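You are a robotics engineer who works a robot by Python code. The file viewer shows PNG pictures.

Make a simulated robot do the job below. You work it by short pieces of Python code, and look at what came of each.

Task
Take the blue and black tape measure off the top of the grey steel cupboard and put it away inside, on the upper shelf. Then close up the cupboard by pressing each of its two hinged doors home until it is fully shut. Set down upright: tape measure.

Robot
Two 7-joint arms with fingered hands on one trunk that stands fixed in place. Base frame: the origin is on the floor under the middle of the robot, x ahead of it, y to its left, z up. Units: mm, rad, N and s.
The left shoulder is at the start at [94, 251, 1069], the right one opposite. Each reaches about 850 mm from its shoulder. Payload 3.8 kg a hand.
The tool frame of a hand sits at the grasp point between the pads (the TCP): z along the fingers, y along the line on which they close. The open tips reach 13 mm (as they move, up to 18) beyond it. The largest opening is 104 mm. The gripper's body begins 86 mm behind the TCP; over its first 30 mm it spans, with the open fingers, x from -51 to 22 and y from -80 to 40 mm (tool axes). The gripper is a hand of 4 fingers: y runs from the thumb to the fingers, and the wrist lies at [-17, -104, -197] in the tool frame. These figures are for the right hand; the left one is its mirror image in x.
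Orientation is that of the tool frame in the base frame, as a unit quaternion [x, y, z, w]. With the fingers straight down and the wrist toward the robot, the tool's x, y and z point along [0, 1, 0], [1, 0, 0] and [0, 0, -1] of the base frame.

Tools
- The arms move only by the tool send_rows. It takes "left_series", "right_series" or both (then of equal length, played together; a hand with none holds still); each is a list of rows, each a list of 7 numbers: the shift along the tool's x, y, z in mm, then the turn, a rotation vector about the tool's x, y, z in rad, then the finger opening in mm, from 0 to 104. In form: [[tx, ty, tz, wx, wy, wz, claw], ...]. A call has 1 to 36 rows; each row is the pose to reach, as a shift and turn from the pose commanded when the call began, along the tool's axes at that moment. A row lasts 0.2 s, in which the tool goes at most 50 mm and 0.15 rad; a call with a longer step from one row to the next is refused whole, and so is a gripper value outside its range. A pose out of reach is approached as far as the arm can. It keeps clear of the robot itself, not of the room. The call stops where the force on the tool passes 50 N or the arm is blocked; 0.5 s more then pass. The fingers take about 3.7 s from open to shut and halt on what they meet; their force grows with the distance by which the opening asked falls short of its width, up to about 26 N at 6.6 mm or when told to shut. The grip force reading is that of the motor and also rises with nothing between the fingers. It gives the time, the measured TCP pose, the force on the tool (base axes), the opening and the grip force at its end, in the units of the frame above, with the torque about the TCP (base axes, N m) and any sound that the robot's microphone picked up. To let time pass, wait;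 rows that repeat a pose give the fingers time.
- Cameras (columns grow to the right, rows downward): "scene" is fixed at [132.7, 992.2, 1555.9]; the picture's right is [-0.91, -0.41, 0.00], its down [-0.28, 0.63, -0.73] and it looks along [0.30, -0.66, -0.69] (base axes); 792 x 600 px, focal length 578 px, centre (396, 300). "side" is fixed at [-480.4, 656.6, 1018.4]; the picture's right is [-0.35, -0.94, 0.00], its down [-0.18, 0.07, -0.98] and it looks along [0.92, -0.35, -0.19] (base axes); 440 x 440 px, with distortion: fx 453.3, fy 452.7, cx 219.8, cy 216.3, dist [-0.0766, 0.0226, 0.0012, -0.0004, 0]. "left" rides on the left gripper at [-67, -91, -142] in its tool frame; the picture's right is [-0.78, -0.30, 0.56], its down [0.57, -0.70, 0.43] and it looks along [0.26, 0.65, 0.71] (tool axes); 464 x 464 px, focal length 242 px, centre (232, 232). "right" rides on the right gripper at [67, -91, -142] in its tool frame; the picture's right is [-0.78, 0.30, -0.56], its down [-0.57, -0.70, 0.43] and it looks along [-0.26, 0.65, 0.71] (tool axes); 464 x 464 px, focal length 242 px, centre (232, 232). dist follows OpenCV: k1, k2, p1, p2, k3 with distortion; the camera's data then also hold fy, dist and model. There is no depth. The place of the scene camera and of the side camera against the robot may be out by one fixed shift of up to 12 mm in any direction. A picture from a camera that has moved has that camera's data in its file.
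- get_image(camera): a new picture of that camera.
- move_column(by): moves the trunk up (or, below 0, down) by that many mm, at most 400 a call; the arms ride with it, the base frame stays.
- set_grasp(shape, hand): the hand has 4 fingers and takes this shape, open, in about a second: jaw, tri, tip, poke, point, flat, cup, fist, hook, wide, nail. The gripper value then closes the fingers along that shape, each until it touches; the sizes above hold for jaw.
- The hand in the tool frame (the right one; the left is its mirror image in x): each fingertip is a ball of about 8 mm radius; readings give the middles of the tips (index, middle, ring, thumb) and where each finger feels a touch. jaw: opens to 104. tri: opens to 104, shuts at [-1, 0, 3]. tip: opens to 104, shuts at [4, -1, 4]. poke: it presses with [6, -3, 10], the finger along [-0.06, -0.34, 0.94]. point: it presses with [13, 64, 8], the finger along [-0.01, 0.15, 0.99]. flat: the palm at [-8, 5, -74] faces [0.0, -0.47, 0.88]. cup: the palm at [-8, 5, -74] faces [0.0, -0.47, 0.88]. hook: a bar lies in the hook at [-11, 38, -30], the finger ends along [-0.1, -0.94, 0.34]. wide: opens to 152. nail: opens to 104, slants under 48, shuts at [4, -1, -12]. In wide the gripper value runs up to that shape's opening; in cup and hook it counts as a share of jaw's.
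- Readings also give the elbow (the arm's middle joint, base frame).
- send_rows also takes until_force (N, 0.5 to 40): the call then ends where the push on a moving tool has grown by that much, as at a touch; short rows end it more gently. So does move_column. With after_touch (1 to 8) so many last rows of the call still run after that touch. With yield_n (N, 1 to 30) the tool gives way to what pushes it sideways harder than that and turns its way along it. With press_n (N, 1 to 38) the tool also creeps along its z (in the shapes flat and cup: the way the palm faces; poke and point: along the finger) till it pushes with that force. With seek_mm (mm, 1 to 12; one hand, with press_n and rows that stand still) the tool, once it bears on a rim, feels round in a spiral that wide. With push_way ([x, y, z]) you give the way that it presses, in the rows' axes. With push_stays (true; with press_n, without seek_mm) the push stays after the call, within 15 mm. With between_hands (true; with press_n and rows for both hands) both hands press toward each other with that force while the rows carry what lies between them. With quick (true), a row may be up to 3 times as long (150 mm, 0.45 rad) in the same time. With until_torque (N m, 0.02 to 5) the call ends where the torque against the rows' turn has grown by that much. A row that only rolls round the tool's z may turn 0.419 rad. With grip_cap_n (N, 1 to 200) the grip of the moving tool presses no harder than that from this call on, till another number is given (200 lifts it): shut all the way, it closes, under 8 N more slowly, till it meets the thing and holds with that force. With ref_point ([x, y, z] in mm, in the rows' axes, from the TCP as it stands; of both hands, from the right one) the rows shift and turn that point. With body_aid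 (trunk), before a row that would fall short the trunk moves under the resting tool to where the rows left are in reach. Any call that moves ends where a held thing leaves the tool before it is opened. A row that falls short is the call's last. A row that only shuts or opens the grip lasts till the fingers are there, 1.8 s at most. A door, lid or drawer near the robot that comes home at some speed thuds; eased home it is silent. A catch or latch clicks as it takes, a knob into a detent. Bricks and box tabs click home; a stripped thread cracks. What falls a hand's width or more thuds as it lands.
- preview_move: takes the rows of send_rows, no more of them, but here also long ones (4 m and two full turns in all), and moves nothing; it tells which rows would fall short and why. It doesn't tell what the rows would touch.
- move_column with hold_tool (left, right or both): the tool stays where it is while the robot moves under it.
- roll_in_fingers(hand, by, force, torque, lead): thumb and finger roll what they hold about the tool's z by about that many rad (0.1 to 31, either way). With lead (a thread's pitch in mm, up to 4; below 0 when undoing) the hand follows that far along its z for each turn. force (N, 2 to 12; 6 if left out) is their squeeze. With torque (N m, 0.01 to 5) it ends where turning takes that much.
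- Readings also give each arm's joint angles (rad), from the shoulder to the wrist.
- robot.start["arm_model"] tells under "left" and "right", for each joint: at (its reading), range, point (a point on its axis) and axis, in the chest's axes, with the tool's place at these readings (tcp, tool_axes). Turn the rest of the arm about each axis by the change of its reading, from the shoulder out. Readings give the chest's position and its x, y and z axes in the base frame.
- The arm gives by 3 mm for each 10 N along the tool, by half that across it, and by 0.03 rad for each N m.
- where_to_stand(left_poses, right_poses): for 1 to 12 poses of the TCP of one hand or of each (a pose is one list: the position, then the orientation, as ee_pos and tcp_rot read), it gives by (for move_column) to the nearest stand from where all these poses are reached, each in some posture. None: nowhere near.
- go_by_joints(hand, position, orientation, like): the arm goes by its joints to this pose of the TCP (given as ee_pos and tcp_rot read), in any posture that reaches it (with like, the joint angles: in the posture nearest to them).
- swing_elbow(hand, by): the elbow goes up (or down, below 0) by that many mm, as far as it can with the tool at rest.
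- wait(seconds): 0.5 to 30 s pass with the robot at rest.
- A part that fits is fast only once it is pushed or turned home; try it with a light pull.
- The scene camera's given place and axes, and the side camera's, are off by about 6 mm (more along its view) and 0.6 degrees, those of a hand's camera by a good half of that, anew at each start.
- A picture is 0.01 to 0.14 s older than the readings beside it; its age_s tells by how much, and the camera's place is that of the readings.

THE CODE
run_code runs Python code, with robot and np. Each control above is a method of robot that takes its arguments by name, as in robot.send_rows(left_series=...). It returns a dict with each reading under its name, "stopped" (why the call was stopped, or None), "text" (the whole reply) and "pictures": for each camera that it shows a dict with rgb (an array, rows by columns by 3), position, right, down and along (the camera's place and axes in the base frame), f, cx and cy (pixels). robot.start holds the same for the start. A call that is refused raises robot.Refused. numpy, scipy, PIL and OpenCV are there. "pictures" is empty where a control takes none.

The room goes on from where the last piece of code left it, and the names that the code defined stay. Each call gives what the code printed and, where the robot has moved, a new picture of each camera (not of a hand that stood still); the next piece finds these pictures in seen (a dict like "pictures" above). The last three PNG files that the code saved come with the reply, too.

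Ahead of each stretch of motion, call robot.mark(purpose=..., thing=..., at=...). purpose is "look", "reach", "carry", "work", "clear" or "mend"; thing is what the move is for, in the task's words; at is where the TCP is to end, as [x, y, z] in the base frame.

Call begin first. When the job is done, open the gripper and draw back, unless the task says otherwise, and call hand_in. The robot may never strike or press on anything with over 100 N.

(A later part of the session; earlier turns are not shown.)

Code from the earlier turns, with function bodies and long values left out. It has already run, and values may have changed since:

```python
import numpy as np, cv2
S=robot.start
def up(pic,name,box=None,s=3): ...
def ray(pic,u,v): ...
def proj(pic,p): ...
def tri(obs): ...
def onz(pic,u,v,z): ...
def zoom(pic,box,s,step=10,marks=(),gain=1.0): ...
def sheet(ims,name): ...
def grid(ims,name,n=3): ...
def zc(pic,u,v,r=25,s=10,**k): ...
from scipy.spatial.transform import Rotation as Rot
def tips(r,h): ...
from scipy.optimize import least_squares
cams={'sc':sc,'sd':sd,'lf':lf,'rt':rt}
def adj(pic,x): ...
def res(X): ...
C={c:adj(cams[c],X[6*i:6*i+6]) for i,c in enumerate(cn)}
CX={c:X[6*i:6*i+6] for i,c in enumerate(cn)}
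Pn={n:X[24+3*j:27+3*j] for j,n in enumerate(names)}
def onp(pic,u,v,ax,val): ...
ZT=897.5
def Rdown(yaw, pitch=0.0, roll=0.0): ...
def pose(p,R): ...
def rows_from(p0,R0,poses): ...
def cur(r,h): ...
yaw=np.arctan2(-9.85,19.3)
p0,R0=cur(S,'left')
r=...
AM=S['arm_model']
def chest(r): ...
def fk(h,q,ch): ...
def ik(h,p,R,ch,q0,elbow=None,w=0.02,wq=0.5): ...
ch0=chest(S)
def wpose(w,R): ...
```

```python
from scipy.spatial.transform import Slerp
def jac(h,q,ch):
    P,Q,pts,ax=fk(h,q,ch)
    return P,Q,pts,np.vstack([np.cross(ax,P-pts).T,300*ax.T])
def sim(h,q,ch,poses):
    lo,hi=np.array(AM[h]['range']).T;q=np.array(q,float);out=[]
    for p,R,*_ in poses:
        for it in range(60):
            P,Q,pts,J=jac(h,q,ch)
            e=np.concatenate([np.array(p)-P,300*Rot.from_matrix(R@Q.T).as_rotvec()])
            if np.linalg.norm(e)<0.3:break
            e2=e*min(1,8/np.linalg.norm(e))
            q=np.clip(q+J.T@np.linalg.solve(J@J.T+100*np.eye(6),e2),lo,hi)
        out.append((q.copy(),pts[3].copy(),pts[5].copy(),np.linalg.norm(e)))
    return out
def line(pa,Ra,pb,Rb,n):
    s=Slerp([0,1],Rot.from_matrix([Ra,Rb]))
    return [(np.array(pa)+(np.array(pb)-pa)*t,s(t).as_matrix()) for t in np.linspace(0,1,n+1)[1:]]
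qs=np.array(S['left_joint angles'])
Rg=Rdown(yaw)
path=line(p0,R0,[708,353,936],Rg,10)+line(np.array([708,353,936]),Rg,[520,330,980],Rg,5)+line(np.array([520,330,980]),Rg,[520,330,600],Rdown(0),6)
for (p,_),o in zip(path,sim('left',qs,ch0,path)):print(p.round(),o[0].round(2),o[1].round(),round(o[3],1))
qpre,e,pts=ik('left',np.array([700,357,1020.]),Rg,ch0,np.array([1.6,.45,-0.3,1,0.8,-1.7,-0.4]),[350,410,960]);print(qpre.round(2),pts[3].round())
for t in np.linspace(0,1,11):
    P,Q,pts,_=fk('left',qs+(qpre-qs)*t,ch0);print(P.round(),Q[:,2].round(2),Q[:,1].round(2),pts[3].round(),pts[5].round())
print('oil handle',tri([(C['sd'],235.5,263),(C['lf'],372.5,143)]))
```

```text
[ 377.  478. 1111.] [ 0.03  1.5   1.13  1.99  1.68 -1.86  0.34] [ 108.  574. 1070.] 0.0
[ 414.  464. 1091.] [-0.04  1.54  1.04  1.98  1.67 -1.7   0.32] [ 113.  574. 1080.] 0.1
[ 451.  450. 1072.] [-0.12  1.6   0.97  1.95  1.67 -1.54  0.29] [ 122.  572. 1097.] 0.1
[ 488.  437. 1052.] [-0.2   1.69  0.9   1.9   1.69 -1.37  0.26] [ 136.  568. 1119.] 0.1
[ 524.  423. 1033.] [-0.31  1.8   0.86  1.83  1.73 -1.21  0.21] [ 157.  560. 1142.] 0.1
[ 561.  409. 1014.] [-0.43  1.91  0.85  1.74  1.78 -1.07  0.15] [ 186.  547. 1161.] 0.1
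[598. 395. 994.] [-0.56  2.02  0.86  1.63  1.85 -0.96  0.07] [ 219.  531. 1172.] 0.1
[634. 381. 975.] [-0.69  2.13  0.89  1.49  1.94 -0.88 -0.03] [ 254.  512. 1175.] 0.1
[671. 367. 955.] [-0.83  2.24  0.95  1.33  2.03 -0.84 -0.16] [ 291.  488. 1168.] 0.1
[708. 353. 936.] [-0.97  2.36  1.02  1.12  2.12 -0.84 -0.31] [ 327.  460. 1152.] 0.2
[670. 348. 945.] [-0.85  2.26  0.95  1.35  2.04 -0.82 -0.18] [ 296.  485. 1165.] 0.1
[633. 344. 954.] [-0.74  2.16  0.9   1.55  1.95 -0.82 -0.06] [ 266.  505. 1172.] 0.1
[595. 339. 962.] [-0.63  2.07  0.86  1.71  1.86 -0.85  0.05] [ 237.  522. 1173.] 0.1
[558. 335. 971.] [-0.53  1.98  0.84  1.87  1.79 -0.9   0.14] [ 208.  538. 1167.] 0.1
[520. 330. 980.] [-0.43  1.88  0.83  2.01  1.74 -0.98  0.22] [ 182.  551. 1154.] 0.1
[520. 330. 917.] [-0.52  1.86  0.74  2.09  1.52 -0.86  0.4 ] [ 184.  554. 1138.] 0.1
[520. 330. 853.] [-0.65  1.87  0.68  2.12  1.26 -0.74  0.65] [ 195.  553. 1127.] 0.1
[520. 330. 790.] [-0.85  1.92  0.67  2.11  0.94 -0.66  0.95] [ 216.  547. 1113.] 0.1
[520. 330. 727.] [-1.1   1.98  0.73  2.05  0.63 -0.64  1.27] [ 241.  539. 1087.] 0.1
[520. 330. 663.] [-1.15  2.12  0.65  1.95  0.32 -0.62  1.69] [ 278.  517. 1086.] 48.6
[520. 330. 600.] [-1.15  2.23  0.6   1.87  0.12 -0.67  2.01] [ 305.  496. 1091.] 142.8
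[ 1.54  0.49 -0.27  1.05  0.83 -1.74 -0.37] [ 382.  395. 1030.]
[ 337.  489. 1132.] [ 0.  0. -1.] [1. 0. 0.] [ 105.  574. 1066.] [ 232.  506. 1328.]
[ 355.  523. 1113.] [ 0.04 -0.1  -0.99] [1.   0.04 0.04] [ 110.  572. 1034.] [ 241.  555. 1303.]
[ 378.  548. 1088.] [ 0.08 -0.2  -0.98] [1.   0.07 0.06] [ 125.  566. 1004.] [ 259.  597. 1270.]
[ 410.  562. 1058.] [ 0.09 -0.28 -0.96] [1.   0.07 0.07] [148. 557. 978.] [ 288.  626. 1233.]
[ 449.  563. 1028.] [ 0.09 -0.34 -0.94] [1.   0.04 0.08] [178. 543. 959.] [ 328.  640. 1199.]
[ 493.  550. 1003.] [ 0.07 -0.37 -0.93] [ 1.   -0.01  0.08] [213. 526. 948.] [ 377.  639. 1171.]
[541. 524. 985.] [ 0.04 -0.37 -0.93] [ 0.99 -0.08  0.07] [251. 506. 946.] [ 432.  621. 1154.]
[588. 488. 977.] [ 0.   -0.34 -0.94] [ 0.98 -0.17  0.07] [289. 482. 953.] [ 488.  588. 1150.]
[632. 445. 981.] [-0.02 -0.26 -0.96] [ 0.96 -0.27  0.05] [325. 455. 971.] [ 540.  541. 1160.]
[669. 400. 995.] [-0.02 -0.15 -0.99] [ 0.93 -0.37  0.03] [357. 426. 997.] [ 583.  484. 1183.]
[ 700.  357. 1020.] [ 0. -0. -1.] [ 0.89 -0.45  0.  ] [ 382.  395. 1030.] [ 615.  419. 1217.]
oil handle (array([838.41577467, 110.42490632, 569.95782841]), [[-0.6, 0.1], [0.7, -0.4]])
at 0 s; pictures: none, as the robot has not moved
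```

```python
def chby(by):
    th=0.2036-0.00115*by
    return np.array([390*np.sin(th),1.8,1072+by]),Rot.from_euler('y',th).as_matrix()
def dbox(p,lo,hi): return np.linalg.norm(np.maximum(0,np.maximum(np.array(lo)-p,p-np.array(hi))))
HL=np.array([597,551.]);HR=np.array([597,-151.])
def ddoor(p,side,a):
    s=1 if side=='L' else -1;H=HL if s==1 else HR
    u=np.array([-np.sin(a),-s*np.cos(a)]);n=np.array([-np.cos(a),s*np.sin(a)])
    d=p[:2]-H;return dbox(np.array([d@u,d@n,p[2]]),[0,-18,20],[350,0,873])
def clear(pts,aL=np.pi/2,aR=0.78):
    c=[pts[1]+(pts[3]-pts[1])*t for t in np.linspace(0,1,8)]+[pts[3]+(pts[5]-pts[3])*t for t in np.linspace(0,1,8)]
    return [round(min(f(p) for p in c)-52) for f in(lambda p:ddoor(p,'L',aL),lambda p:ddoor(p,'R',aR),lambda p:dbox(p,[597,-176,875],[1050,576,898]))]
G=np.array([708,353,936.])
for el in([350,440,1020],[350,410,960],[350,380,950]):
    pre=np.array([700,357,1050.])
    qpre,e,pts=ik('left',pre,Rg,ch0,np.array([1.6,.45,-0.3,1,0.8,-1.7,-0.4]),el);print('PRE',qpre.round(2),pts[3].round())
    print([ (fk('left',qs+(qpre-qs)*t,ch0)[0].round().tolist(),clear(fk('left',qs+(qpre-qs)*t,ch0)[2])[0]) for t in np.linspace(.4,.9,6)])
    q=qpre
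    A=np.array([530,310,975.]);Ra=Rdown(-0.1);B=np.array([530,320,560.])
    steps=[(x,0) for x in line(pre,Rg,G,Rg,1)+line(G,Rg,A,Ra,3)]+[((A-[0,0,b],Ra),-b) for b in(60,120)]+[(x,-120) for x in line(A-[0,0,120],Ra,B,Rdown(0),4)+line(B,Rdown(0),[715,350,520],Rdown(0),3)]
    for ps,b in steps:
        o=sim('left',q,chby(b),[ps])[0];q=o[0];print(ps[0].round(),q.round(2),o[1].round(),round(o[3],1),clear(fk('left',q,chby(b))[2]))
```

```text
PRE [ 1.68  0.58 -0.53  0.98  1.04 -1.67 -0.31] [ 374.  414. 1068.]
[([458.0, 544.0, 1038.0], 67), ([504.0, 528.0, 1017.0], 44), ([551.0, 501.0, 1005.0], 44), ([596.0, 466.0, 1001.0], 62), ([637.0, 427.0, 1008.0], 91), ([672.0, 389.0, 1024.0], 131)]
[708. 353. 936.] [ 1.4   0.62 -0.51  1.12  1.05 -1.5  -0.3 ] [357. 426. 996.] 0.0 [111, 258, 145]
[649. 339. 949.] [ 1.26  0.74 -0.45  1.53  1.03 -1.6   0.03] [323. 459. 972.] 0.0 [72, 273, 171]
[589. 324. 962.] [ 1.17  0.83 -0.4   1.85  1.02 -1.71  0.32] [297. 480. 964.] 0.0 [53, 284, 207]
[530. 310. 975.] [ 1.12  0.89 -0.35  2.11  1.04 -1.85  0.59] [280. 494. 964.] 0.0 [47, 292, 245]
[530. 310. 915.] [ 1.14  0.92 -0.29  2.2   1.08 -1.89  0.64] [294. 502. 900.] 0.0 [-10, 251, 206]
[530. 310. 855.] [ 1.16  0.95 -0.22  2.28  1.13 -1.92  0.68] [308. 509. 838.] 0.2 [-28, 214, 171]
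[530. 312. 781.] [ 0.86  0.99 -0.18  2.35  0.98 -1.73  0.68] [262. 517. 805.] 0.0 [-36, 206, 136]
[530. 315. 708.] [ 0.61  0.99 -0.19  2.34  0.79 -1.54  0.68] [222. 517. 781.] 0.0 [-23, 185, 119]
[530. 318. 634.] [ 0.43  0.95 -0.24  2.27  0.6  -1.36  0.68] [192. 509. 757.] 0.0 [1, 183, 125]
[530. 320. 560.] [ 0.32  0.87 -0.3   2.14  0.44 -1.19  0.67] [171. 492. 733.] 0.0 [22, 183, 156]
[592. 330. 547.] [ 0.52  0.79 -0.38  1.9   0.48 -1.15  0.55] [216. 471. 721.] 0.0 [17, 214, 120]
[653. 340. 533.] [ 0.71  0.69 -0.44  1.62  0.52 -1.08  0.42] [264. 446. 718.] 0.0 [35, 212, 101]
[715. 350. 520.] [ 0.9   0.58 -0.49  1.29  0.56 -0.99  0.28] [316. 415. 726.] 0.0 [66, 200, 106]
PRE [ 1.63  0.47 -0.28  0.98  0.81 -1.77 -0.38] [ 387.  390. 1055.]
[([450.0, 566.0, 1033.0], 56), ([496.0, 552.0, 1009.0], 31), ([545.0, 525.0, 995.0], 32), ([593.0, 487.0, 992.0], 54), ([636.0, 444.0, 1000.0], 87), ([672.0, 399.0, 1020.0], 130)]
[708. 353. 936.] [ 1.34  0.49 -0.24  1.12  0.82 -1.62 -0.39] [368. 396. 976.] 0.0 [119, 234, 135]
[649. 339. 949.] [ 1.18  0.55 -0.18  1.53  0.8  -1.77 -0.1 ] [341. 415. 939.] 0.2 [83, 240, 155]
[589. 324. 962.] [ 1.08  0.58 -0.13  1.85  0.79 -1.93  0.15] [323. 424. 919.] 0.0 [66, 246, 185]
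[530. 310. 975.] [ 1.05  0.72 -0.19  2.11  0.91 -2.01  0.48] [300. 458. 930.] 0.3 [42, 270, 225]
[530. 310. 915.] [ 1.1   0.79 -0.17  2.2   0.99 -2.01  0.56] [311. 476. 874.] 0.2 [5, 243, 194]
[530. 310. 855.] [ 1.14  0.85 -0.15  2.28  1.07 -2.01  0.63] [321. 491. 818.] 0.3 [-10, 213, 166]
[530. 312. 781.] [ 0.84  0.88 -0.1   2.35  0.92 -1.83  0.61] [271. 497. 779.] 0.0 [-16, 206, 136]
[530. 315. 708.] [ 0.58  0.87 -0.1   2.34  0.74 -1.63  0.58] [225. 495. 750.] 0.0 [-8, 185, 119]
[530. 318. 634.] [ 0.39  0.82 -0.14  2.27  0.57 -1.44  0.56] [187. 485. 728.] 0.0 [22, 183, 125]
[530. 320. 560.] [ 0.28  0.76 -0.2   2.14  0.42 -1.25  0.55] [161. 468. 708.] 0.0 [44, 183, 156]
[592. 330. 547.] [ 0.48  0.69 -0.27  1.9   0.46 -1.2   0.45] [210. 451. 701.] 0.0 [38, 213, 120]
[653. 340. 533.] [ 0.67  0.62 -0.34  1.62  0.48 -1.12  0.34] [260. 430. 703.] 0.0 [51, 210, 101]
[715. 350. 520.] [ 0.87  0.52 -0.39  1.29  0.51 -1.02  0.21] [314. 402. 716.] 0.0 [79, 198, 106]
PRE [ 1.61  0.41 -0.15  0.98  0.69 -1.81 -0.43] [ 393.  376. 1051.]
[([446.0, 577.0, 1029.0], 51), ([492.0, 564.0, 1005.0], 25), ([542.0, 537.0, 989.0], 28), ([591.0, 498.0, 986.0], 52), ([636.0, 452.0, 995.0], 88), ([673.0, 404.0, 1017.0], 133)]
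[708. 353. 936.] [ 1.33  0.42 -0.11  1.12  0.7  -1.67 -0.44] [375. 379. 969.] 0.0 [130, 220, 131]
[649. 339. 949.] [ 1.16  0.45 -0.06  1.53  0.67 -1.85 -0.18] [351. 388. 928.] 0.1 [103, 218, 148]
[589. 324. 962.] [ 1.07  0.47 -0.03  1.85  0.67 -2.01  0.05] [334. 396. 906.] 0.3 [89, 223, 176]
[530. 310. 975.] [ 1.05  0.68 -0.16  2.11  0.88 -2.01  0.46] [304. 450. 924.] 11.7 [45, 264, 222]
[530. 310. 915.] [ 1.1   0.79 -0.17  2.2   0.99 -2.01  0.56] [311. 476. 874.] 0.3 [5, 243, 194]
[530. 310. 855.] [ 1.14  0.85 -0.15  2.28  1.07 -2.01  0.63] [321. 491. 818.] 0.3 [-10, 213, 166]
[530. 312. 781.] [ 0.84  0.88 -0.1   2.35  0.92 -1.83  0.61] [271. 497. 779.] 0.0 [-16, 206, 136]
[530. 315. 708.] [ 0.58  0.87 -0.1   2.34  0.74 -1.63  0.58] [225. 495. 750.] 0.0 [-8, 185, 119]
[530. 318. 634.] [ 0.39  0.82 -0.14  2.27  0.57 -1.44  0.56] [187. 485. 728.] 0.0 [22, 183, 125]
[530. 320. 560.] [ 0.28  0.76 -0.2   2.14  0.42 -1.25  0.55] [161. 468. 708.] 0.0 [44, 183, 156]
[592. 330. 547.] [ 0.48  0.69 -0.27  1.9   0.46 -1.2   0.45] [210. 451. 701.] 0.0 [38, 213, 120]
[653. 340. 533.] [ 0.67  0.62 -0.34  1.62  0.48 -1.12  0.34] [260. 430. 703.] 0.0 [51, 210, 101]
[715. 350. 520.] [ 0.87  0.52 -0.39  1.29  0.51 -1.02  0.21] [314. 402. 716.] 0.0 [79, 198, 106]
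at 0 s; pictures: none, as the robot has not moved
```

```python
pre=np.array([700,357,1060.])
qpre,e,pts=ik('left',pre,Rg,ch0,np.array([1.6,.45,-0.3,1,0.8,-1.7,-0.4]),[350,410,965]);print('PRE',qpre.round(2),pts[3].round())
print([ (fk('left',qs+(qpre-qs)*t,ch0)[0].round().tolist(),clear(fk('left',qs+(qpre-qs)*t,ch0)[2])[0]) for t in np.linspace(.4,.9,6)])
for ya,yw in((270,0),(250,0.15)):
    q=qpre
    A=np.array([535,ya,955.]);Ra=Rdown(yw);B=np.array([530,ya,660.])
    steps=[(x,0) for x in line(pre,Rg,G,Rg,1)+line(G+[0,0,30],Rg,A,Ra,3)+line(A,Ra,B,Ra,4)]+[((B-[0,0,b],Ra),-b) for b in(50,100)]+[(x,-100) for x in line(B-[0,0,100],Ra,[715,340,520],Ra,3)]
    for ps,b in steps:
        o=sim('left',q,chby(b),[ps])[0];q=o[0];print(ps[0].round(),q.round(2),o[1].round(),round(o[3],1),clear(fk('left',q,chby(b))[2]))
# right arm while the trunk sinks
pr,Rr=cur(S,'right');q=np.array(S['right_joint angles'])
for b in(50,100,130):
    o=sim('right',q,chby(-b),[(pr-[0,0,b],Rr)])[0];q=o[0];print(q.round(2),o[1].round(),o[3])
```

```text
PRE [ 1.66  0.47 -0.29  0.96  0.82 -1.77 -0.38] [ 387.  389. 1064.]
[([451.0, 566.0, 1034.0], 56), ([498.0, 552.0, 1012.0], 32), ([547.0, 524.0, 999.0], 35), ([595.0, 486.0, 997.0], 58), ([638.0, 443.0, 1006.0], 92), ([673.0, 398.0, 1028.0], 136)]
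[708. 353. 936.] [ 1.34  0.49 -0.25  1.12  0.83 -1.61 -0.38] [368. 397. 977.] 0.0 [119, 235, 135]
[650. 325. 962.] [ 1.22  0.53 -0.21  1.54  0.78 -1.79 -0.03] [349. 409. 946.] 0.0 [92, 237, 160]
[593. 298. 959.] [ 1.09  0.53 -0.19  1.88  0.71 -1.94  0.25] [331. 410. 916.] 0.1 [78, 234, 179]
[535. 270. 955.] [ 1.08  0.67 -0.35  2.15  0.8  -2.01  0.68] [312. 444. 927.] 1.1 [52, 253, 214]
[534. 270. 881.] [ 0.86  0.72 -0.36  2.19  0.7  -1.83  0.67] [269. 455. 889.] 0.0 [28, 219, 192]
[532. 270. 808.] [ 0.66  0.74 -0.4   2.17  0.57 -1.63  0.67] [229. 459. 862.] 0.0 [24, 177, 148]
[531. 270. 734.] [ 0.51  0.73 -0.44  2.09  0.45 -1.43  0.66] [197. 456. 841.] 0.0 [40, 144, 121]
[530. 270. 660.] [ 0.41  0.69 -0.49  1.96  0.34 -1.23  0.66] [174. 446. 824.] 0.0 [62, 135, 120]
[530. 270. 610.] [ 0.4   0.71 -0.47  2.04  0.32 -1.25  0.68] [178. 452. 773.] 0.0 [54, 135, 133]
[530. 270. 560.] [ 0.39  0.74 -0.44  2.11  0.3  -1.25  0.71] [182. 458. 723.] 0.0 [47, 135, 156]
[592. 293. 547.] [ 0.54  0.69 -0.46  1.86  0.38 -1.16  0.59] [222. 446. 724.] 0.0 [38, 183, 120]
[653. 317. 533.] [ 0.71  0.63 -0.49  1.56  0.46 -1.05  0.45] [265. 429. 729.] 0.0 [52, 218, 101]
[715. 340. 520.] [ 0.9   0.54 -0.53  1.2   0.54 -0.93  0.27] [316. 403. 744.] 0.1 [78, 202, 105]
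[708. 353. 936.] [ 1.34  0.49 -0.25  1.12  0.83 -1.61 -0.38] [368. 397. 977.] 0.0 [119, 235, 135]
[650. 319. 962.] [ 1.21  0.52 -0.22  1.57  0.74 -1.8   0.03] [350. 405. 944.] 0.1 [94, 234, 159]
[593. 284. 959.] [ 1.1   0.5  -0.23  1.91  0.63 -1.98  0.36] [337. 399. 915.] 0.0 [88, 226, 177]
[535. 250. 955.] [ 1.13  0.59 -0.42  2.17  0.68 -2.01  0.83] [331. 420. 926.] 46.0 [73, 229, 204]
[534. 250. 881.] [ 0.93  0.66 -0.48  2.21  0.59 -1.94  0.86] [289. 438. 891.] 0.0 [44, 195, 191]
[532. 250. 808.] [ 0.74  0.7  -0.53  2.19  0.47 -1.74  0.87] [249. 446. 863.] 0.0 [35, 150, 149]
[531. 250. 734.] [ 0.6   0.7  -0.58  2.11  0.34 -1.54  0.89] [217. 447. 843.] 0.0 [39, 112, 123]
[530. 250. 660.] [ 0.5   0.68 -0.64  1.97  0.22 -1.34  0.92] [194. 439. 826.] 0.0 [56, 101, 122]
[530. 250. 610.] [ 0.49  0.7  -0.62  2.05  0.2  -1.36  0.94] [199. 446. 774.] 0.0 [48, 101, 134]
[530. 250. 560.] [ 0.48  0.72 -0.6   2.12  0.18 -1.38  0.95] [204. 451. 723.] 0.0 [40, 101, 158]
[592. 280. 547.] [ 0.61  0.69 -0.59  1.87  0.27 -1.25  0.85] [236. 445. 728.] 0.1 [37, 158, 120]
[653. 310. 533.] [ 0.75  0.64 -0.6   1.59  0.35 -1.11  0.71] [273. 430. 735.] 0.1 [51, 205, 101]
[715. 340. 520.] [ 0.92  0.55 -0.62  1.22  0.44 -0.96  0.55] [319. 406. 749.] 0.2 [75, 202, 105]
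[ 2.43  0.   -1.24  1.49 -1.64  1.89 -1.68] [ 377. -225. 1208.] 0.01782616199155854
[ 2.49  0.   -1.21  1.54 -1.62  1.93 -1.62] [ 397. -224. 1159.] 0.04466458790778015
[ 2.53 -0.   -1.19  1.57 -1.61  1.96 -1.59] [ 408. -222. 1130.] 0.04890917852655688
at 0 s; pictures: none, as the robot has not moved
```

```python
def show(r,hs=('left',)):
    print('stopped:',r['stopped'],'t',r['time'])
    for h in hs:
        print({k:v for k,v in r.items() if k.startswith(h)})
    print({k:v for k,v in r.items() if not k.startswith(('left','right')) and k not in('pictures','text','stopped','time')})
robot.mark(purpose='reach',thing='tape measure',at=[708,353,936])
r=robot.go_by_joints(hand='left',position=pre.tolist(),orientation=Rot.from_matrix(Rg).as_quat().tolist(),like=qpre.tolist())
show(r);last=r
```

```text
stopped: None t 4.3
{'left_ee_pos': [701.8, 357.1, 1058.6], 'left_tcp_rot': [0.853, 0.521, 0.0, 0.001], 'left_wrist_force': [-0.3, 0.7, -0.4], 'left_moment': [0.03, 0.02, 0.0], 'left_gripper_width': 103.7, 'left_grip_force': 0.1, 'left_shape': 'jaw', 'left_fingertips': [[-11.3, 59.1, 3.4], [11.5, 60.1, 4.0], [34.5, 60.1, 0.0], [0.5, -59.5, 1.2]], 'left_joint angles': [1.651, 0.475, -0.286, 0.979, 0.822, -1.782, -0.375], 'left_elbow': [384.9, 390.0, 1061.9]}
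{'trunk travel left (down, up)': [-223.0, 533.0], 'chest position': [80.2, 1.6, 1071.7], 'chest axes': [[0.9791, -0.0003, -0.2034], [0.0001, 1.0, -0.0012], [0.2034, 0.0012, 0.9791]]}
at 4 s; pictures: scene, left, side
```

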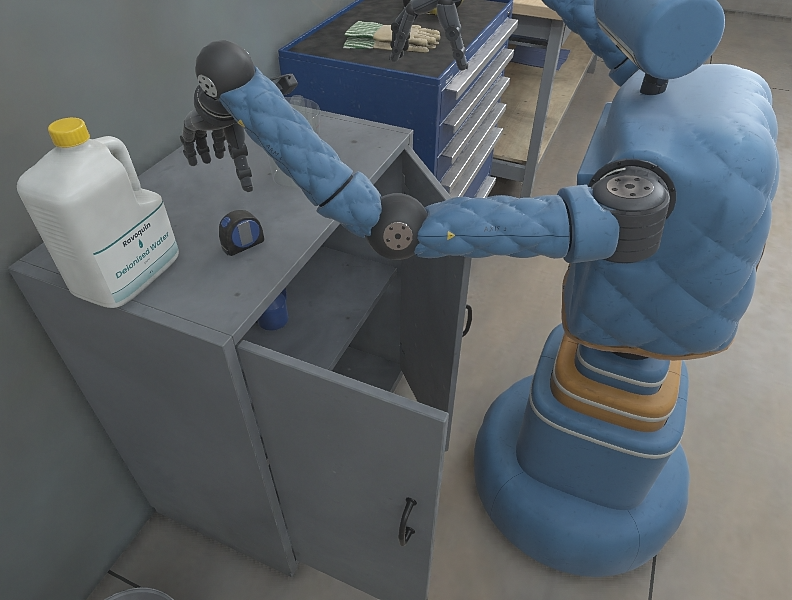

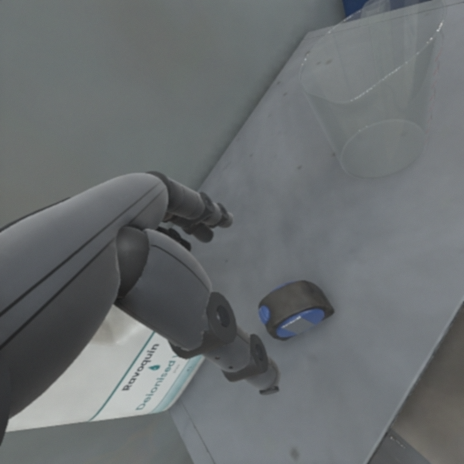

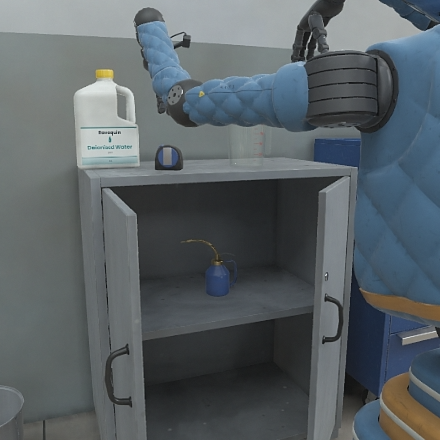

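```python
def axes(p):return np.array([p['right'],p['down'],p['along']]).T
def fix(pic,c):
    if c in('sc','sd'):return adj(pic,CX[c])
    D=axes(pic)@axes(cams[c]).T
    return adj(pic,np.concatenate([D@CX[c][:3],D@CX[c][3:]]))
L1=fix(seen['left'],'lf')
mk=[proj(L1,Pn[n]) for n in('clipTL','clipTR','clipBL','clipBR','button')]
ex,ey=Rg[:,0],Rg[:,1]
mk+=[proj(L1,np.array([711,357,968])+ey*b) for b in(-15,0,15)]
zc(L1,297,310,r=50,s=9,gain=1.6,marks=mk).save('a.png')
```

```text
at 4 s; pictures: a.png
```

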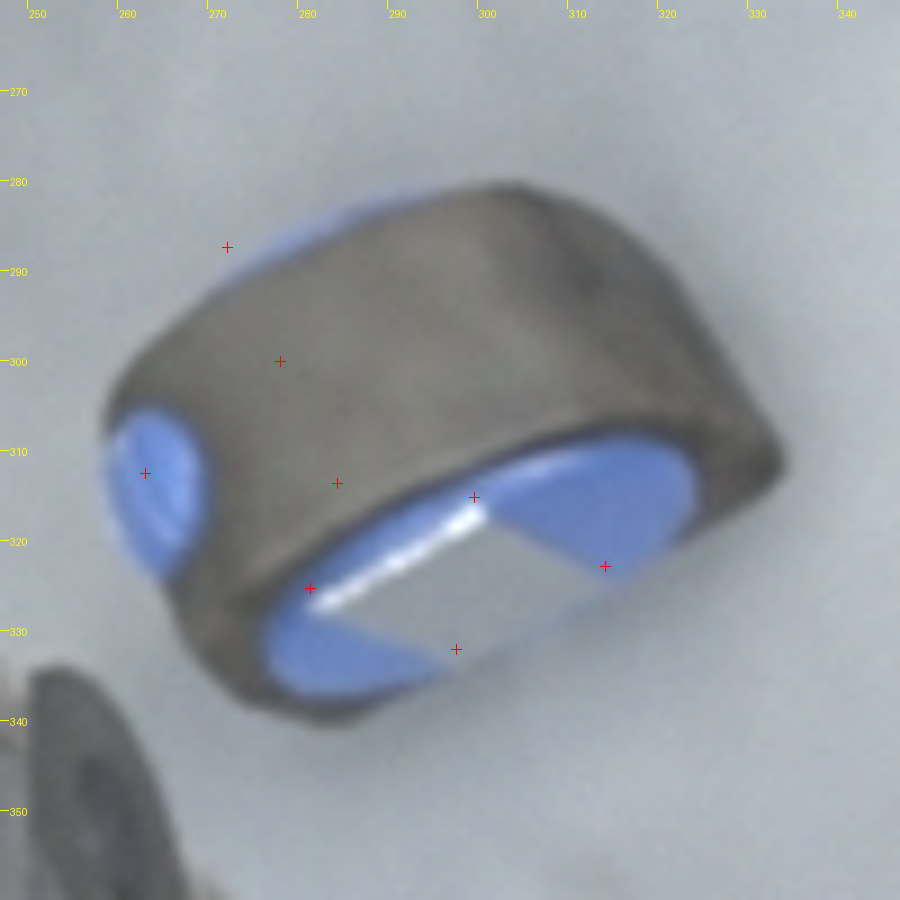

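```python
def ease(n): 
    t=np.linspace(0,1,n+1)[1:];return t*t*(3-2*t)
cmd={'left':(pre.copy(),Rg.copy()),'right':cur(S,'right')}
def send(h,poses,**k):
    r=robot.send_rows(**{h+'_series':rows_from(*cmd[h],poses)},**k)
    cmd[h]=(np.array(poses[-1][0],float),poses[-1][1]) if not r['stopped'] else cur(r,h)
    return r
G=np.array([706.5,353.5,935.])
ps=[(pre+(G-pre)*s,Rg,104-5.5*(i+1)) for i,s in enumerate(ease(8))]+[(G,Rg,20),(G,Rg,20)]
r=send('left',ps,grip_cap_n=18);show(r);last=r
```

```text
stopped: None t 8.6
{'left_ee_pos': [707.0, 353.9, 935.3], 'left_tcp_rot': [0.853, 0.521, 0.0, 0.001], 'left_wrist_force': [0.2, 0.4, -1.5], 'left_mean force': [0.0, 0.0, -0.59], 'left_moment': [0.0, -0.02, 0.01], 'left_gripper_width': 25.7, 'left_grip_force': 17.7, 'left_shape': 'jaw', 'left_fingertips': [[-8.6, 19.4, 3.7], [11.0, 20.4, 2.7], [30.5, 19.1, 0.1], [-0.3, -23.0, 2.7]], 'left_touch': [[-9.6, 15.7, 3.7], [10.7, 13.9, 4.1], [31.4, 12.2, -1.1], [-0.8, -17.5, 3.1]], 'left_joint angles': [1.335, 0.503, -0.243, 1.155, 0.833, -1.63, -0.372], 'left_elbow': [366.2, 403.8, 975.7], "left joints allow a turn about the tool's z of": [0.524, -2.269]}
{'trunk travel left (down, up)': [-223.0, 533.0], 'chest position': [80.5, 1.7, 1071.6], 'chest axes': [[0.979, -0.0003, -0.2037], [0.0, 1.0, -0.0013], [0.2037, 0.0013, 0.979]]}
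at 9 s; pictures: scene, left, side
```

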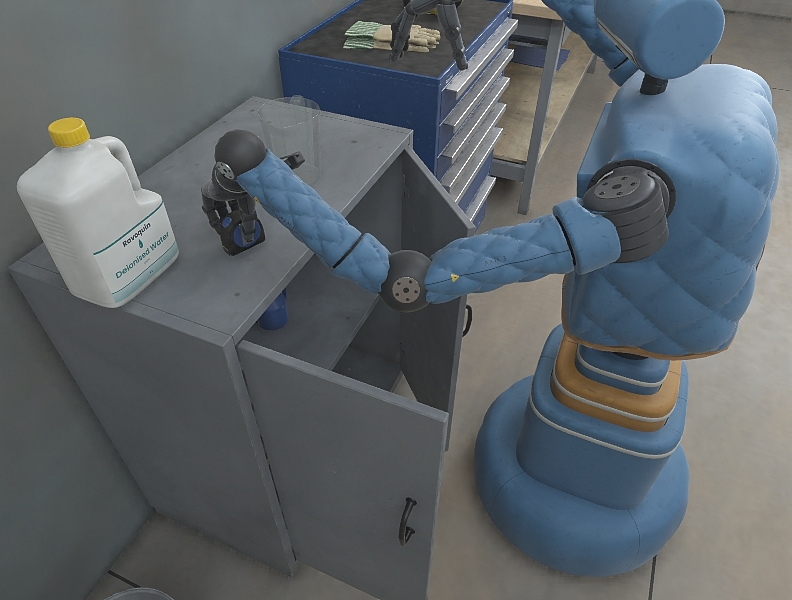

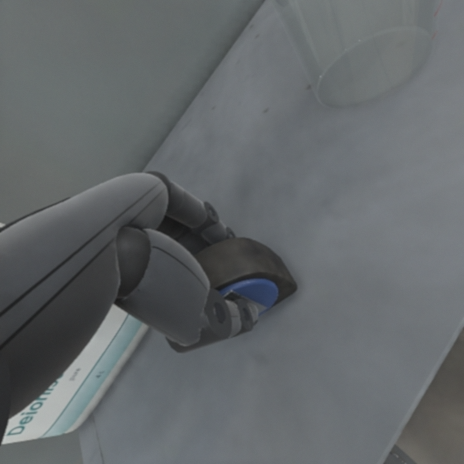

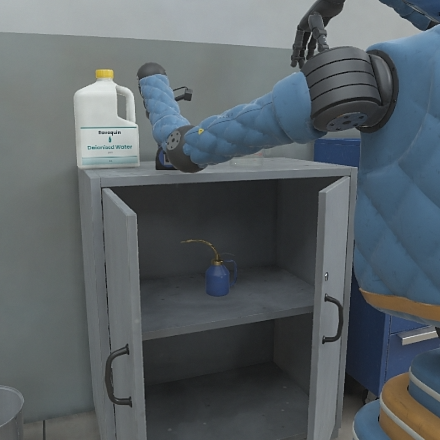

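```python
from scipy.interpolate import PchipInterpolator,BSpline
def curve(ctrl,step=38,rstep=0.11,ends=(True,True)):
    # smooth B-spline over control rows [x,y,z,yaw,pitch,roll]; eased speed
    c=np.array(ctrl,float);k=min(2,len(c)-1)
    t=np.r_[[0]*k,np.linspace(0,1,len(c)-k+1),[1]*k]
    u=np.linspace(0,1,600);Y=BSpline(t,c,k)(u)
    d=np.maximum(np.linalg.norm(np.diff(Y[:,:3],axis=0),axis=1)/step,np.linalg.norm(np.diff(Y[:,3:],axis=0),axis=1)/rstep)
    s=np.r_[0,np.cumsum(d)];n=int(np.ceil(s[-1]+sum(ends)))
    w=np.ones(n)
    if ends[0]:w[:2]=[.35,.7]
    if ends[1]:w[-2:]=np.minimum(w[-2:],[.7,.35])
    ss=np.cumsum(w)/w.sum()*s[-1]
    Z=np.array([np.interp(ss,s,Y[:,j]) for j in range(c.shape[1])]).T
    return [(z[:3],Rdown(*z[3:])) for z in Z]
ch=chest(last);qn=np.array(last['left_joint angles'])
off=np.array(last['left_ee_pos'])-fk('left',qn,ch)[0];print(off)
def test(h,q,ch,path,off=0,v=False,**k):
    o=sim(h,q,ch,[(p-off,R) for p,R,*_ in path]);cl=np.array([clear(fk(h,x[0],ch)[2],**k) for x in o])
    if v:
        for pp,x,c in zip(path,o,cl):print(pp[0].round(),x[0].round(2),x[1].round(),x[2].round(),round(x[3],1),c)
    print('n',len(path),'min clear',cl.min(0),'max err',round(max(x[3] for x in o),1),'q6',round(max(abs(x[0][5]) for x in o),2));return o
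for y1,y2,w1,w2 in((290,230,-0.25,-0.1),(280,220,-0.15,0),(300,220,-0.1,0.1),(270,210,-0.3,-0.2)):
    path=curve([[*G,yaw],[G[0],G[1],972,yaw],[610,(y1+353)/2,972,(yaw+w1)/2],[527,y1,966,w1],[527,y2,850,w2],[527,y2+10,660,w2]])
    o=test('left',qn,ch,path,off)
```

```text
[ 2.17087655  0.84875241 -3.50197553]
n 16 min clear [ 55 114 122] max err 0.3 q6 2.01
n 16 min clear [ 53  94 125] max err 0.3 q6 2.01
n 16 min clear [ 45  84 126] max err 0.3 q6 2.01
n 16 min clear [ 64 106 119] max err 0.3 q6 2.01
at 9 s; pictures: none, as the robot has not moved
```

```python
path=curve([[*G,yaw],[G[0],G[1],970,yaw],[610,335,970,-0.42],[523,310,962,-0.35],[525,235,840,-0.2],[527,240,660,-0.15]])
o=test('left',qn,ch,path,off,v=True)
ps=[(p,R,20) for p,R in path]
print(robot.preview_move(left_series=rows_from(*cmd['left'],ps))['text'])
```

```text
[705. 353. 947.] [ 1.36  0.5  -0.25  1.16  0.83 -1.66 -0.36] [370. 400. 980.] [ 617.  415. 1148.] 0.0 [119 237 144]
[688. 350. 965.] [ 1.35  0.52 -0.23  1.26  0.85 -1.72 -0.3 ] [366. 405. 978.] [ 600.  411. 1165.] 0.0 [114 240 155]
[653. 343. 970.] [ 1.26  0.56 -0.19  1.46  0.87 -1.8  -0.19] [352. 416. 959.] [ 564.  402. 1170.] 0.0 [ 93 244 164]
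[618. 336. 969.] [ 1.18  0.58 -0.14  1.65  0.9  -1.87 -0.09] [337. 425. 940.] [ 527.  393. 1169.] 0.0 [ 75 247 175]
[583. 327. 967.] [ 1.1   0.6  -0.09  1.82  0.92 -1.94  0.01] [323. 431. 924.] [ 491.  382. 1167.] 0.0 [ 62 249 189]
[549. 316. 961.] [ 1.02  0.61 -0.05  1.99  0.94 -1.99  0.12] [310. 434. 908.] [ 455.  368. 1161.] 0.0 [ 54 251 202]
[529. 297. 938.] [ 0.92  0.59 -0.05  2.11  0.89 -2.    0.21] [296. 429. 887.] [ 434.  345. 1139.] 0.1 [ 53 249 207]
[524. 277. 909.] [ 0.84  0.56 -0.09  2.18  0.81 -1.96  0.27] [283. 421. 866.] [ 426.  322. 1109.] 0.1 [ 60 233 203]
[524. 261. 877.] [ 0.76  0.54 -0.14  2.21  0.71 -1.9   0.3 ] [268. 412. 847.] [ 425.  302. 1077.] 0.1 [ 69 209 191]
[525. 251. 842.] [ 0.67  0.52 -0.18  2.21  0.62 -1.82  0.32] [249. 407. 830.] [ 425.  290. 1042.] 0.0 [ 74 187 173]
[525. 245. 806.] [ 0.58  0.51 -0.21  2.2   0.55 -1.73  0.32] [228. 404. 816.] [ 424.  282. 1006.] 0.0 [ 79 167 152]
[526. 242. 770.] [ 0.5   0.5  -0.24  2.17  0.48 -1.63  0.32] [208. 400. 804.] [424. 277. 970.] 0.0 [ 86 148 135]
[526. 240. 734.] [ 0.43  0.49 -0.26  2.12  0.42 -1.52  0.32] [189. 397. 795.] [424. 274. 934.] 0.0 [ 96 132 125]
[527. 239. 698.] [ 0.37  0.48 -0.28  2.06  0.36 -1.42  0.31] [173. 392. 788.] [424. 272. 898.] 0.0 [107 122 121]
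[527. 240. 673.] [ 0.34  0.47 -0.29  2.01  0.33 -1.34  0.31] [164. 389. 784.] [424. 271. 873.] 0.0 [115 120 121]
[527. 240. 660.] [ 0.32  0.46 -0.3   1.99  0.32 -1.3   0.3 ] [159. 387. 782.] [424. 271. 860.] 0.0 [118 120 122]
n 16 min clear [ 53 120 121] max err 0.1 q6 2.0
every row is in reach
left fingertips at the last pose, as now bent (base frame): [[545.0, 228.0, 656.0], [548.0, 248.0, 656.0], [550.0, 268.0, 660.0], [504.0, 243.0, 657.0]]
at 9 s; pictures: scene, side
```

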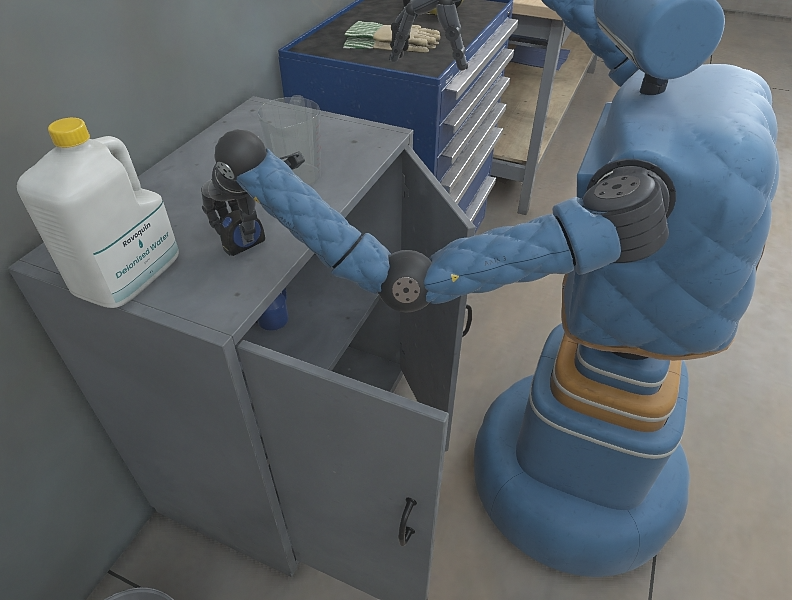

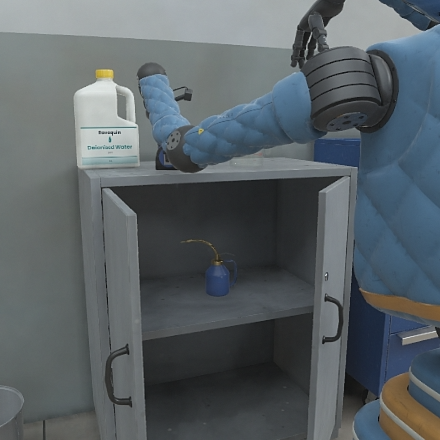

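```python
robot.mark(purpose='carry',thing='tape measure',at=[715,340,514])
r=send('left',ps[:7]);show(r);last=r
```

```text
stopped: None t 10.5
{'left_ee_pos': [530.1, 296.7, 938.1], 'left_tcp_rot': [0.812, 0.584, 0.002, 0.0], 'left_wrist_force': [-0.3, -0.4, -2.1], 'left_moment': [0.02, -0.01, -0.01], 'left_gripper_width': 25.7, 'left_grip_force': 17.9, 'left_shape': 'jaw', 'left_fingertips': [[-8.6, 19.4, 3.7], [11.0, 20.4, 2.7], [30.5, 19.1, 0.1], [-0.3, -23.0, 2.7]], 'left_touch': [[-9.6, 15.1, 3.9], [11.1, 14.3, 4.6], [31.6, 13.4, 0.2], [-0.4, -16.6, 3.7]], 'left_joint angles': [0.99, 0.895, -0.311, 2.119, 1.098, -1.712, 0.394], 'left_elbow': [261.5, 498.0, 943.2], "left joints allow a turn about the tool's z of": [3.316, -2.793]}
{'trunk travel left (down, up)': [-223.0, 533.0], 'chest position': [80.1, 1.8, 1071.6], 'chest axes': [[0.9791, -0.0003, -0.2034], [0.0001, 1.0, -0.0014], [0.2034, 0.0013, 0.9791]]}
at 10 s; pictures: scene, left, side
```

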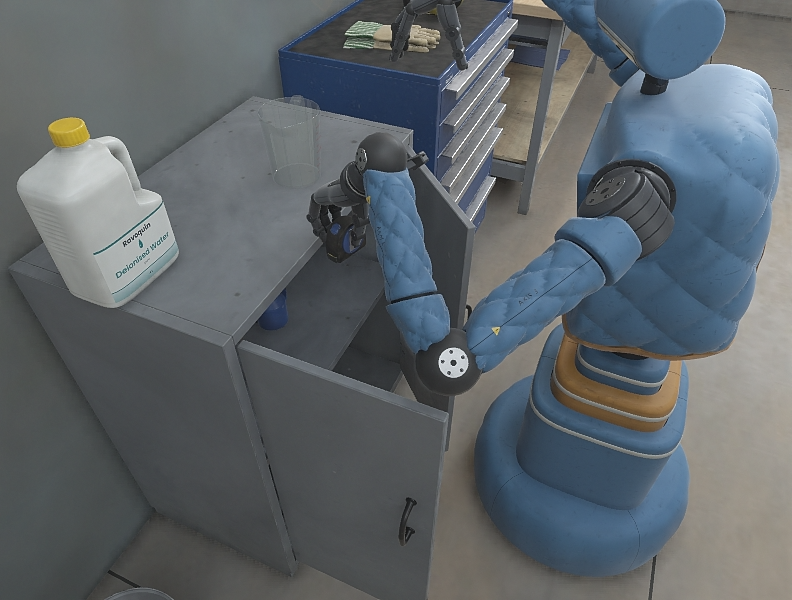

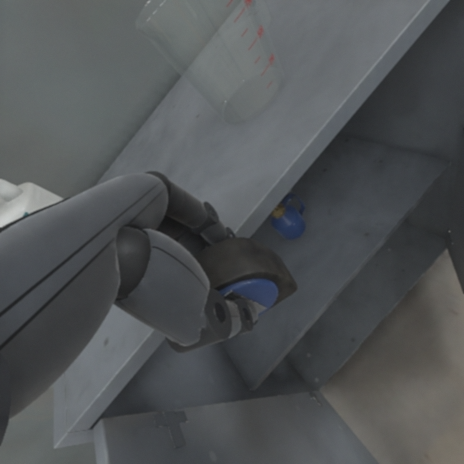

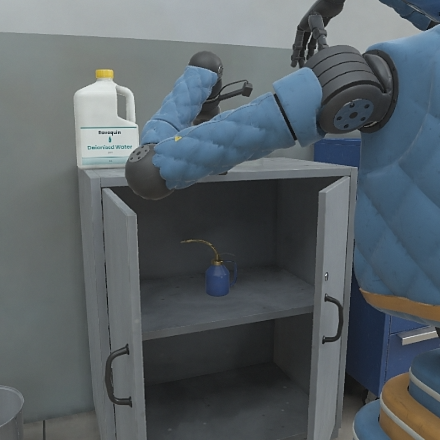

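```python
ch=chest(last);qn=np.array(last['left_joint angles'])
off=np.array(last['left_ee_pos'])-fk('left',qn,ch)[0];print(off,fk('left',qn,ch)[2][3])
pc=cmd['left'][0];yc=np.arctan2(cmd['left'][1][1,1],cmd['left'][1][0,1])
pa=curve([[*pc,yc],[525,215,890,-0.2],[527,215,800,-0.2],[527,225,660,-0.15]])
test('left',qn,ch,pa,off,v=True)
for tgt,yw,el in(([505,240,660],-0.15,[140,390,780]),([510,240,660],-0.15,[140,410,790]),([515,240,760],-0.2,[200,400,800])):
    q1,e,pts=ik('left',np.array(tgt)-off,Rdown(yw),ch,np.array([0.32,0.46,-0.3,1.99,0.32,-1.3,0.3]),el);print(q1.round(2),e)
    for t in np.linspace(0,1,9):
        P,Q,pts,_=fk('left',qn+(q1-qn)*t,ch);print((P+off).round(),Q[:,2].round(2),pts[3].round(),clear(pts))
```

```text
[ 2.72040065  1.67020438 -1.07861883] [264.03889458 496.44431782 941.65878075]
[529. 287. 932.] [ 0.99  0.88 -0.33  2.14  1.07 -1.72  0.44] [267. 492. 937.] [ 432.  333. 1130.] 0.0 [ 24 284 224]
[528. 267. 919.] [ 0.98  0.84 -0.38  2.17  1.   -1.73  0.51] [273. 482. 928.] [ 429.  310. 1116.] 0.0 [ 23 261 217]
[527. 240. 896.] [ 0.96  0.78 -0.46  2.21  0.89 -1.74  0.6 ] [279. 468. 914.] [ 426.  280. 1094.] 0.1 [ 25 228 204]
[526. 220. 868.] [ 0.92  0.74 -0.52  2.22  0.78 -1.72  0.66] [278. 457. 898.] [ 424.  257. 1066.] 0.0 [ 28 194 189]
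[526. 215. 834.] [ 0.84  0.74 -0.56  2.22  0.7  -1.65  0.67] [265. 456. 884.] [ 424.  251. 1032.] 0.0 [ 26 168 167]
[527. 216. 800.] [ 0.76  0.75 -0.58  2.19  0.63 -1.56  0.66] [248. 458. 872.] [425. 251. 997.] 0.0 [ 23 145 147]
[527. 218. 765.] [ 0.69  0.75 -0.61  2.16  0.56 -1.47  0.66] [233. 459. 862.] [424. 252. 963.] 0.0 [ 24 126 132]
[527. 220. 731.] [ 0.62  0.75 -0.63  2.11  0.5  -1.38  0.66] [219. 457. 852.] [424. 253. 928.] 0.0 [ 28 113 123]
[527. 222. 696.] [ 0.57  0.74 -0.65  2.06  0.44 -1.29  0.67] [208. 455. 843.] [424. 254. 894.] 0.0 [ 36 105 121]
[527. 224. 672.] [ 0.53  0.73 -0.67  2.01  0.4  -1.23  0.67] [200. 452. 837.] [424. 255. 870.] 0.0 [ 42 105 121]
[527. 225. 660.] [ 0.52  0.72 -0.67  1.98  0.38 -1.2   0.67] [197. 450. 834.] [423. 256. 858.] 0.0 [ 45 105 122]
n 11 min clear [ 23 105 121] max err 0.1 q6 1.74
[ 0.25  0.47 -0.28  2.05  0.3  -1.31  0.32] 0.0008061482929561422
[530. 297. 938.] [ 0.01  0.   -1.  ] [264. 496. 942.] [26, 291, 228]
[541. 287. 904.] [ 0.01 -0.01 -1.  ] [260. 485. 917.] [13, 269, 201]
[548. 278. 870.] [ 0.01 -0.02 -1.  ] [252. 473. 893.] [11, 244, 172]
[551. 270. 834.] [ 0.01 -0.03 -1.  ] [240. 461. 869.] [20, 218, 146]
[550. 263. 798.] [ 0.01 -0.03 -1.  ] [226. 448. 847.] [36, 194, 126]
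[545. 256. 763.] [ 0.01 -0.03 -1.  ] [208. 434. 827.] [54, 169, 115]
[535. 250. 727.] [ 0.01 -0.03 -1.  ] [187. 420. 808.] [76, 147, 116]
[522. 245. 693.] [ 0.01 -0.02 -1.  ] [164. 405. 793.] [100, 127, 127]
[505. 240. 660.] [ 0.  0. -1.] [139. 390. 780.] [123, 112, 144]
[ 0.29  0.53 -0.34  2.04  0.32 -1.28  0.39] 0.004786136028167715
[530. 297. 938.] [ 0.01  0.   -1.  ] [264. 496. 942.] [26, 291, 228]
[541. 288. 904.] [ 0.01 -0.01 -1.  ] [259. 487. 919.] [13, 270, 201]
[548. 281. 870.] [ 0.01 -0.02 -1.  ] [252. 477. 897.] [9, 245, 172]
[552. 273. 834.] [ 0.01 -0.03 -1.  ] [241. 466. 875.] [15, 220, 145]
[551. 266. 798.] [ 0.01 -0.03 -1.  ] [227. 455. 855.] [29, 196, 124]
[547. 259. 762.] [ 0.01 -0.03 -1.  ] [211. 443. 835.] [45, 171, 113]
[538. 253. 727.] [ 0.01 -0.02 -1.  ] [193. 431. 818.] [63, 149, 112]
[526. 246. 693.] [ 0.   -0.01 -1.  ] [172. 419. 803.] [85, 129, 123]
[510. 240. 660.] [ 0.  0. -1.] [149. 406. 790.] [106, 114, 139]
[ 0.45  0.51 -0.24  2.19  0.46 -1.6   0.31] 0.0036874848490811886
[530. 297. 938.] [ 0.01  0.   -1.  ] [264. 496. 942.] [26, 291, 228]
[535. 288. 915.] [ 0.01  0.   -1.  ] [263. 486. 922.] [16, 274, 211]
[537. 280. 892.] [ 0.01  0.   -1.  ] [259. 476. 902.] [13, 253, 195]
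[538. 271. 869.] [ 0.01  0.   -1.  ] [253. 464. 883.] [17, 233, 178]
[537. 264. 846.] [ 0.01  0.   -1.  ] [245. 453. 864.] [28, 213, 164]
[534. 257. 824.] [ 0.01 -0.   -1.  ] [235. 440. 846.] [41, 194, 152]
[530. 250. 802.] [ 0.01 -0.   -1.  ] [223. 428. 829.] [56, 175, 145]
[523. 245. 781.] [ 0.01 -0.   -1.  ] [209. 415. 814.] [72, 158, 141]
[515. 240. 760.] [ 0.  0. -1.] [193. 401. 799.] [90, 140, 141]
at 10 s; pictures: none, as the robot has not moved
```

```python
pa=curve([[*pc,yc],[526,225,890,-0.22],[526,208,830,-0.2]],ends=(True,False))
test('left',qn,ch,pa,off,v=True)
r=send('left',[(p,R,20) for p,R in pa]);show(r);last=r
```

```text
[529. 287. 931.] [ 0.98  0.88 -0.33  2.14  1.07 -1.72  0.43] [267. 492. 937.] [ 432.  333. 1129.] 0.1 [ 24 284 224]
[528. 267. 916.] [ 0.97  0.84 -0.38  2.17  1.   -1.72  0.5 ] [271. 483. 927.] [ 430.  311. 1114.] 0.0 [ 22 261 216]
[527. 242. 891.] [ 0.94  0.79 -0.45  2.21  0.89 -1.72  0.59] [275. 470. 912.] [ 427.  282. 1089.] 0.1 [ 22 226 201]
[526. 222. 862.] [ 0.9   0.74 -0.52  2.22  0.78 -1.7   0.64] [274. 458. 896.] [ 425.  259. 1060.] 0.0 [ 26 192 184]
[526. 208. 830.] [ 0.84  0.72 -0.58  2.22  0.68 -1.65  0.67] [267. 450. 880.] [ 424.  244. 1028.] 0.0 [ 31 161 164]
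n 5 min clear [ 22 161 164] max err 0.1 q6 1.72
stopped: None t 11.9
{'left_ee_pos': [525.5, 208.4, 830.5], 'left_tcp_rot': [0.776, 0.631, -0.003, -0.003], 'left_wrist_force': [-1.4, 0.1, -1.9], 'left_moment': [0.02, 0.01, 0.01], 'left_gripper_width': 25.8, 'left_grip_force': 18.3, 'left_shape': 'jaw', 'left_fingertips': [[-8.6, 19.4, 3.7], [11.0, 20.4, 2.7], [30.5, 19.1, 0.1], [-0.3, -23.0, 2.7]], 'left_touch': [[-8.2, 15.6, 4.0], [11.5, 13.5, 4.0], [29.8, 13.6, -0.3], [0.3, -17.8, 3.7]], 'left_joint angles': [0.846, 0.717, -0.572, 2.213, 0.688, -1.658, 0.667], 'left_elbow': [268.8, 447.5, 884.6], "left joints allow a turn about the tool's z of": [3.84, -0.524]}
{'trunk travel left (down, up)': [-223.0, 533.0], 'chest position': [79.8, 1.6, 1071.7], 'chest axes': [[0.9792, -0.0002, -0.2031], [0.0, 1.0, -0.0012], [0.2031, 0.0012, 0.9792]]}
at 12 s; pictures: scene, left, side
```

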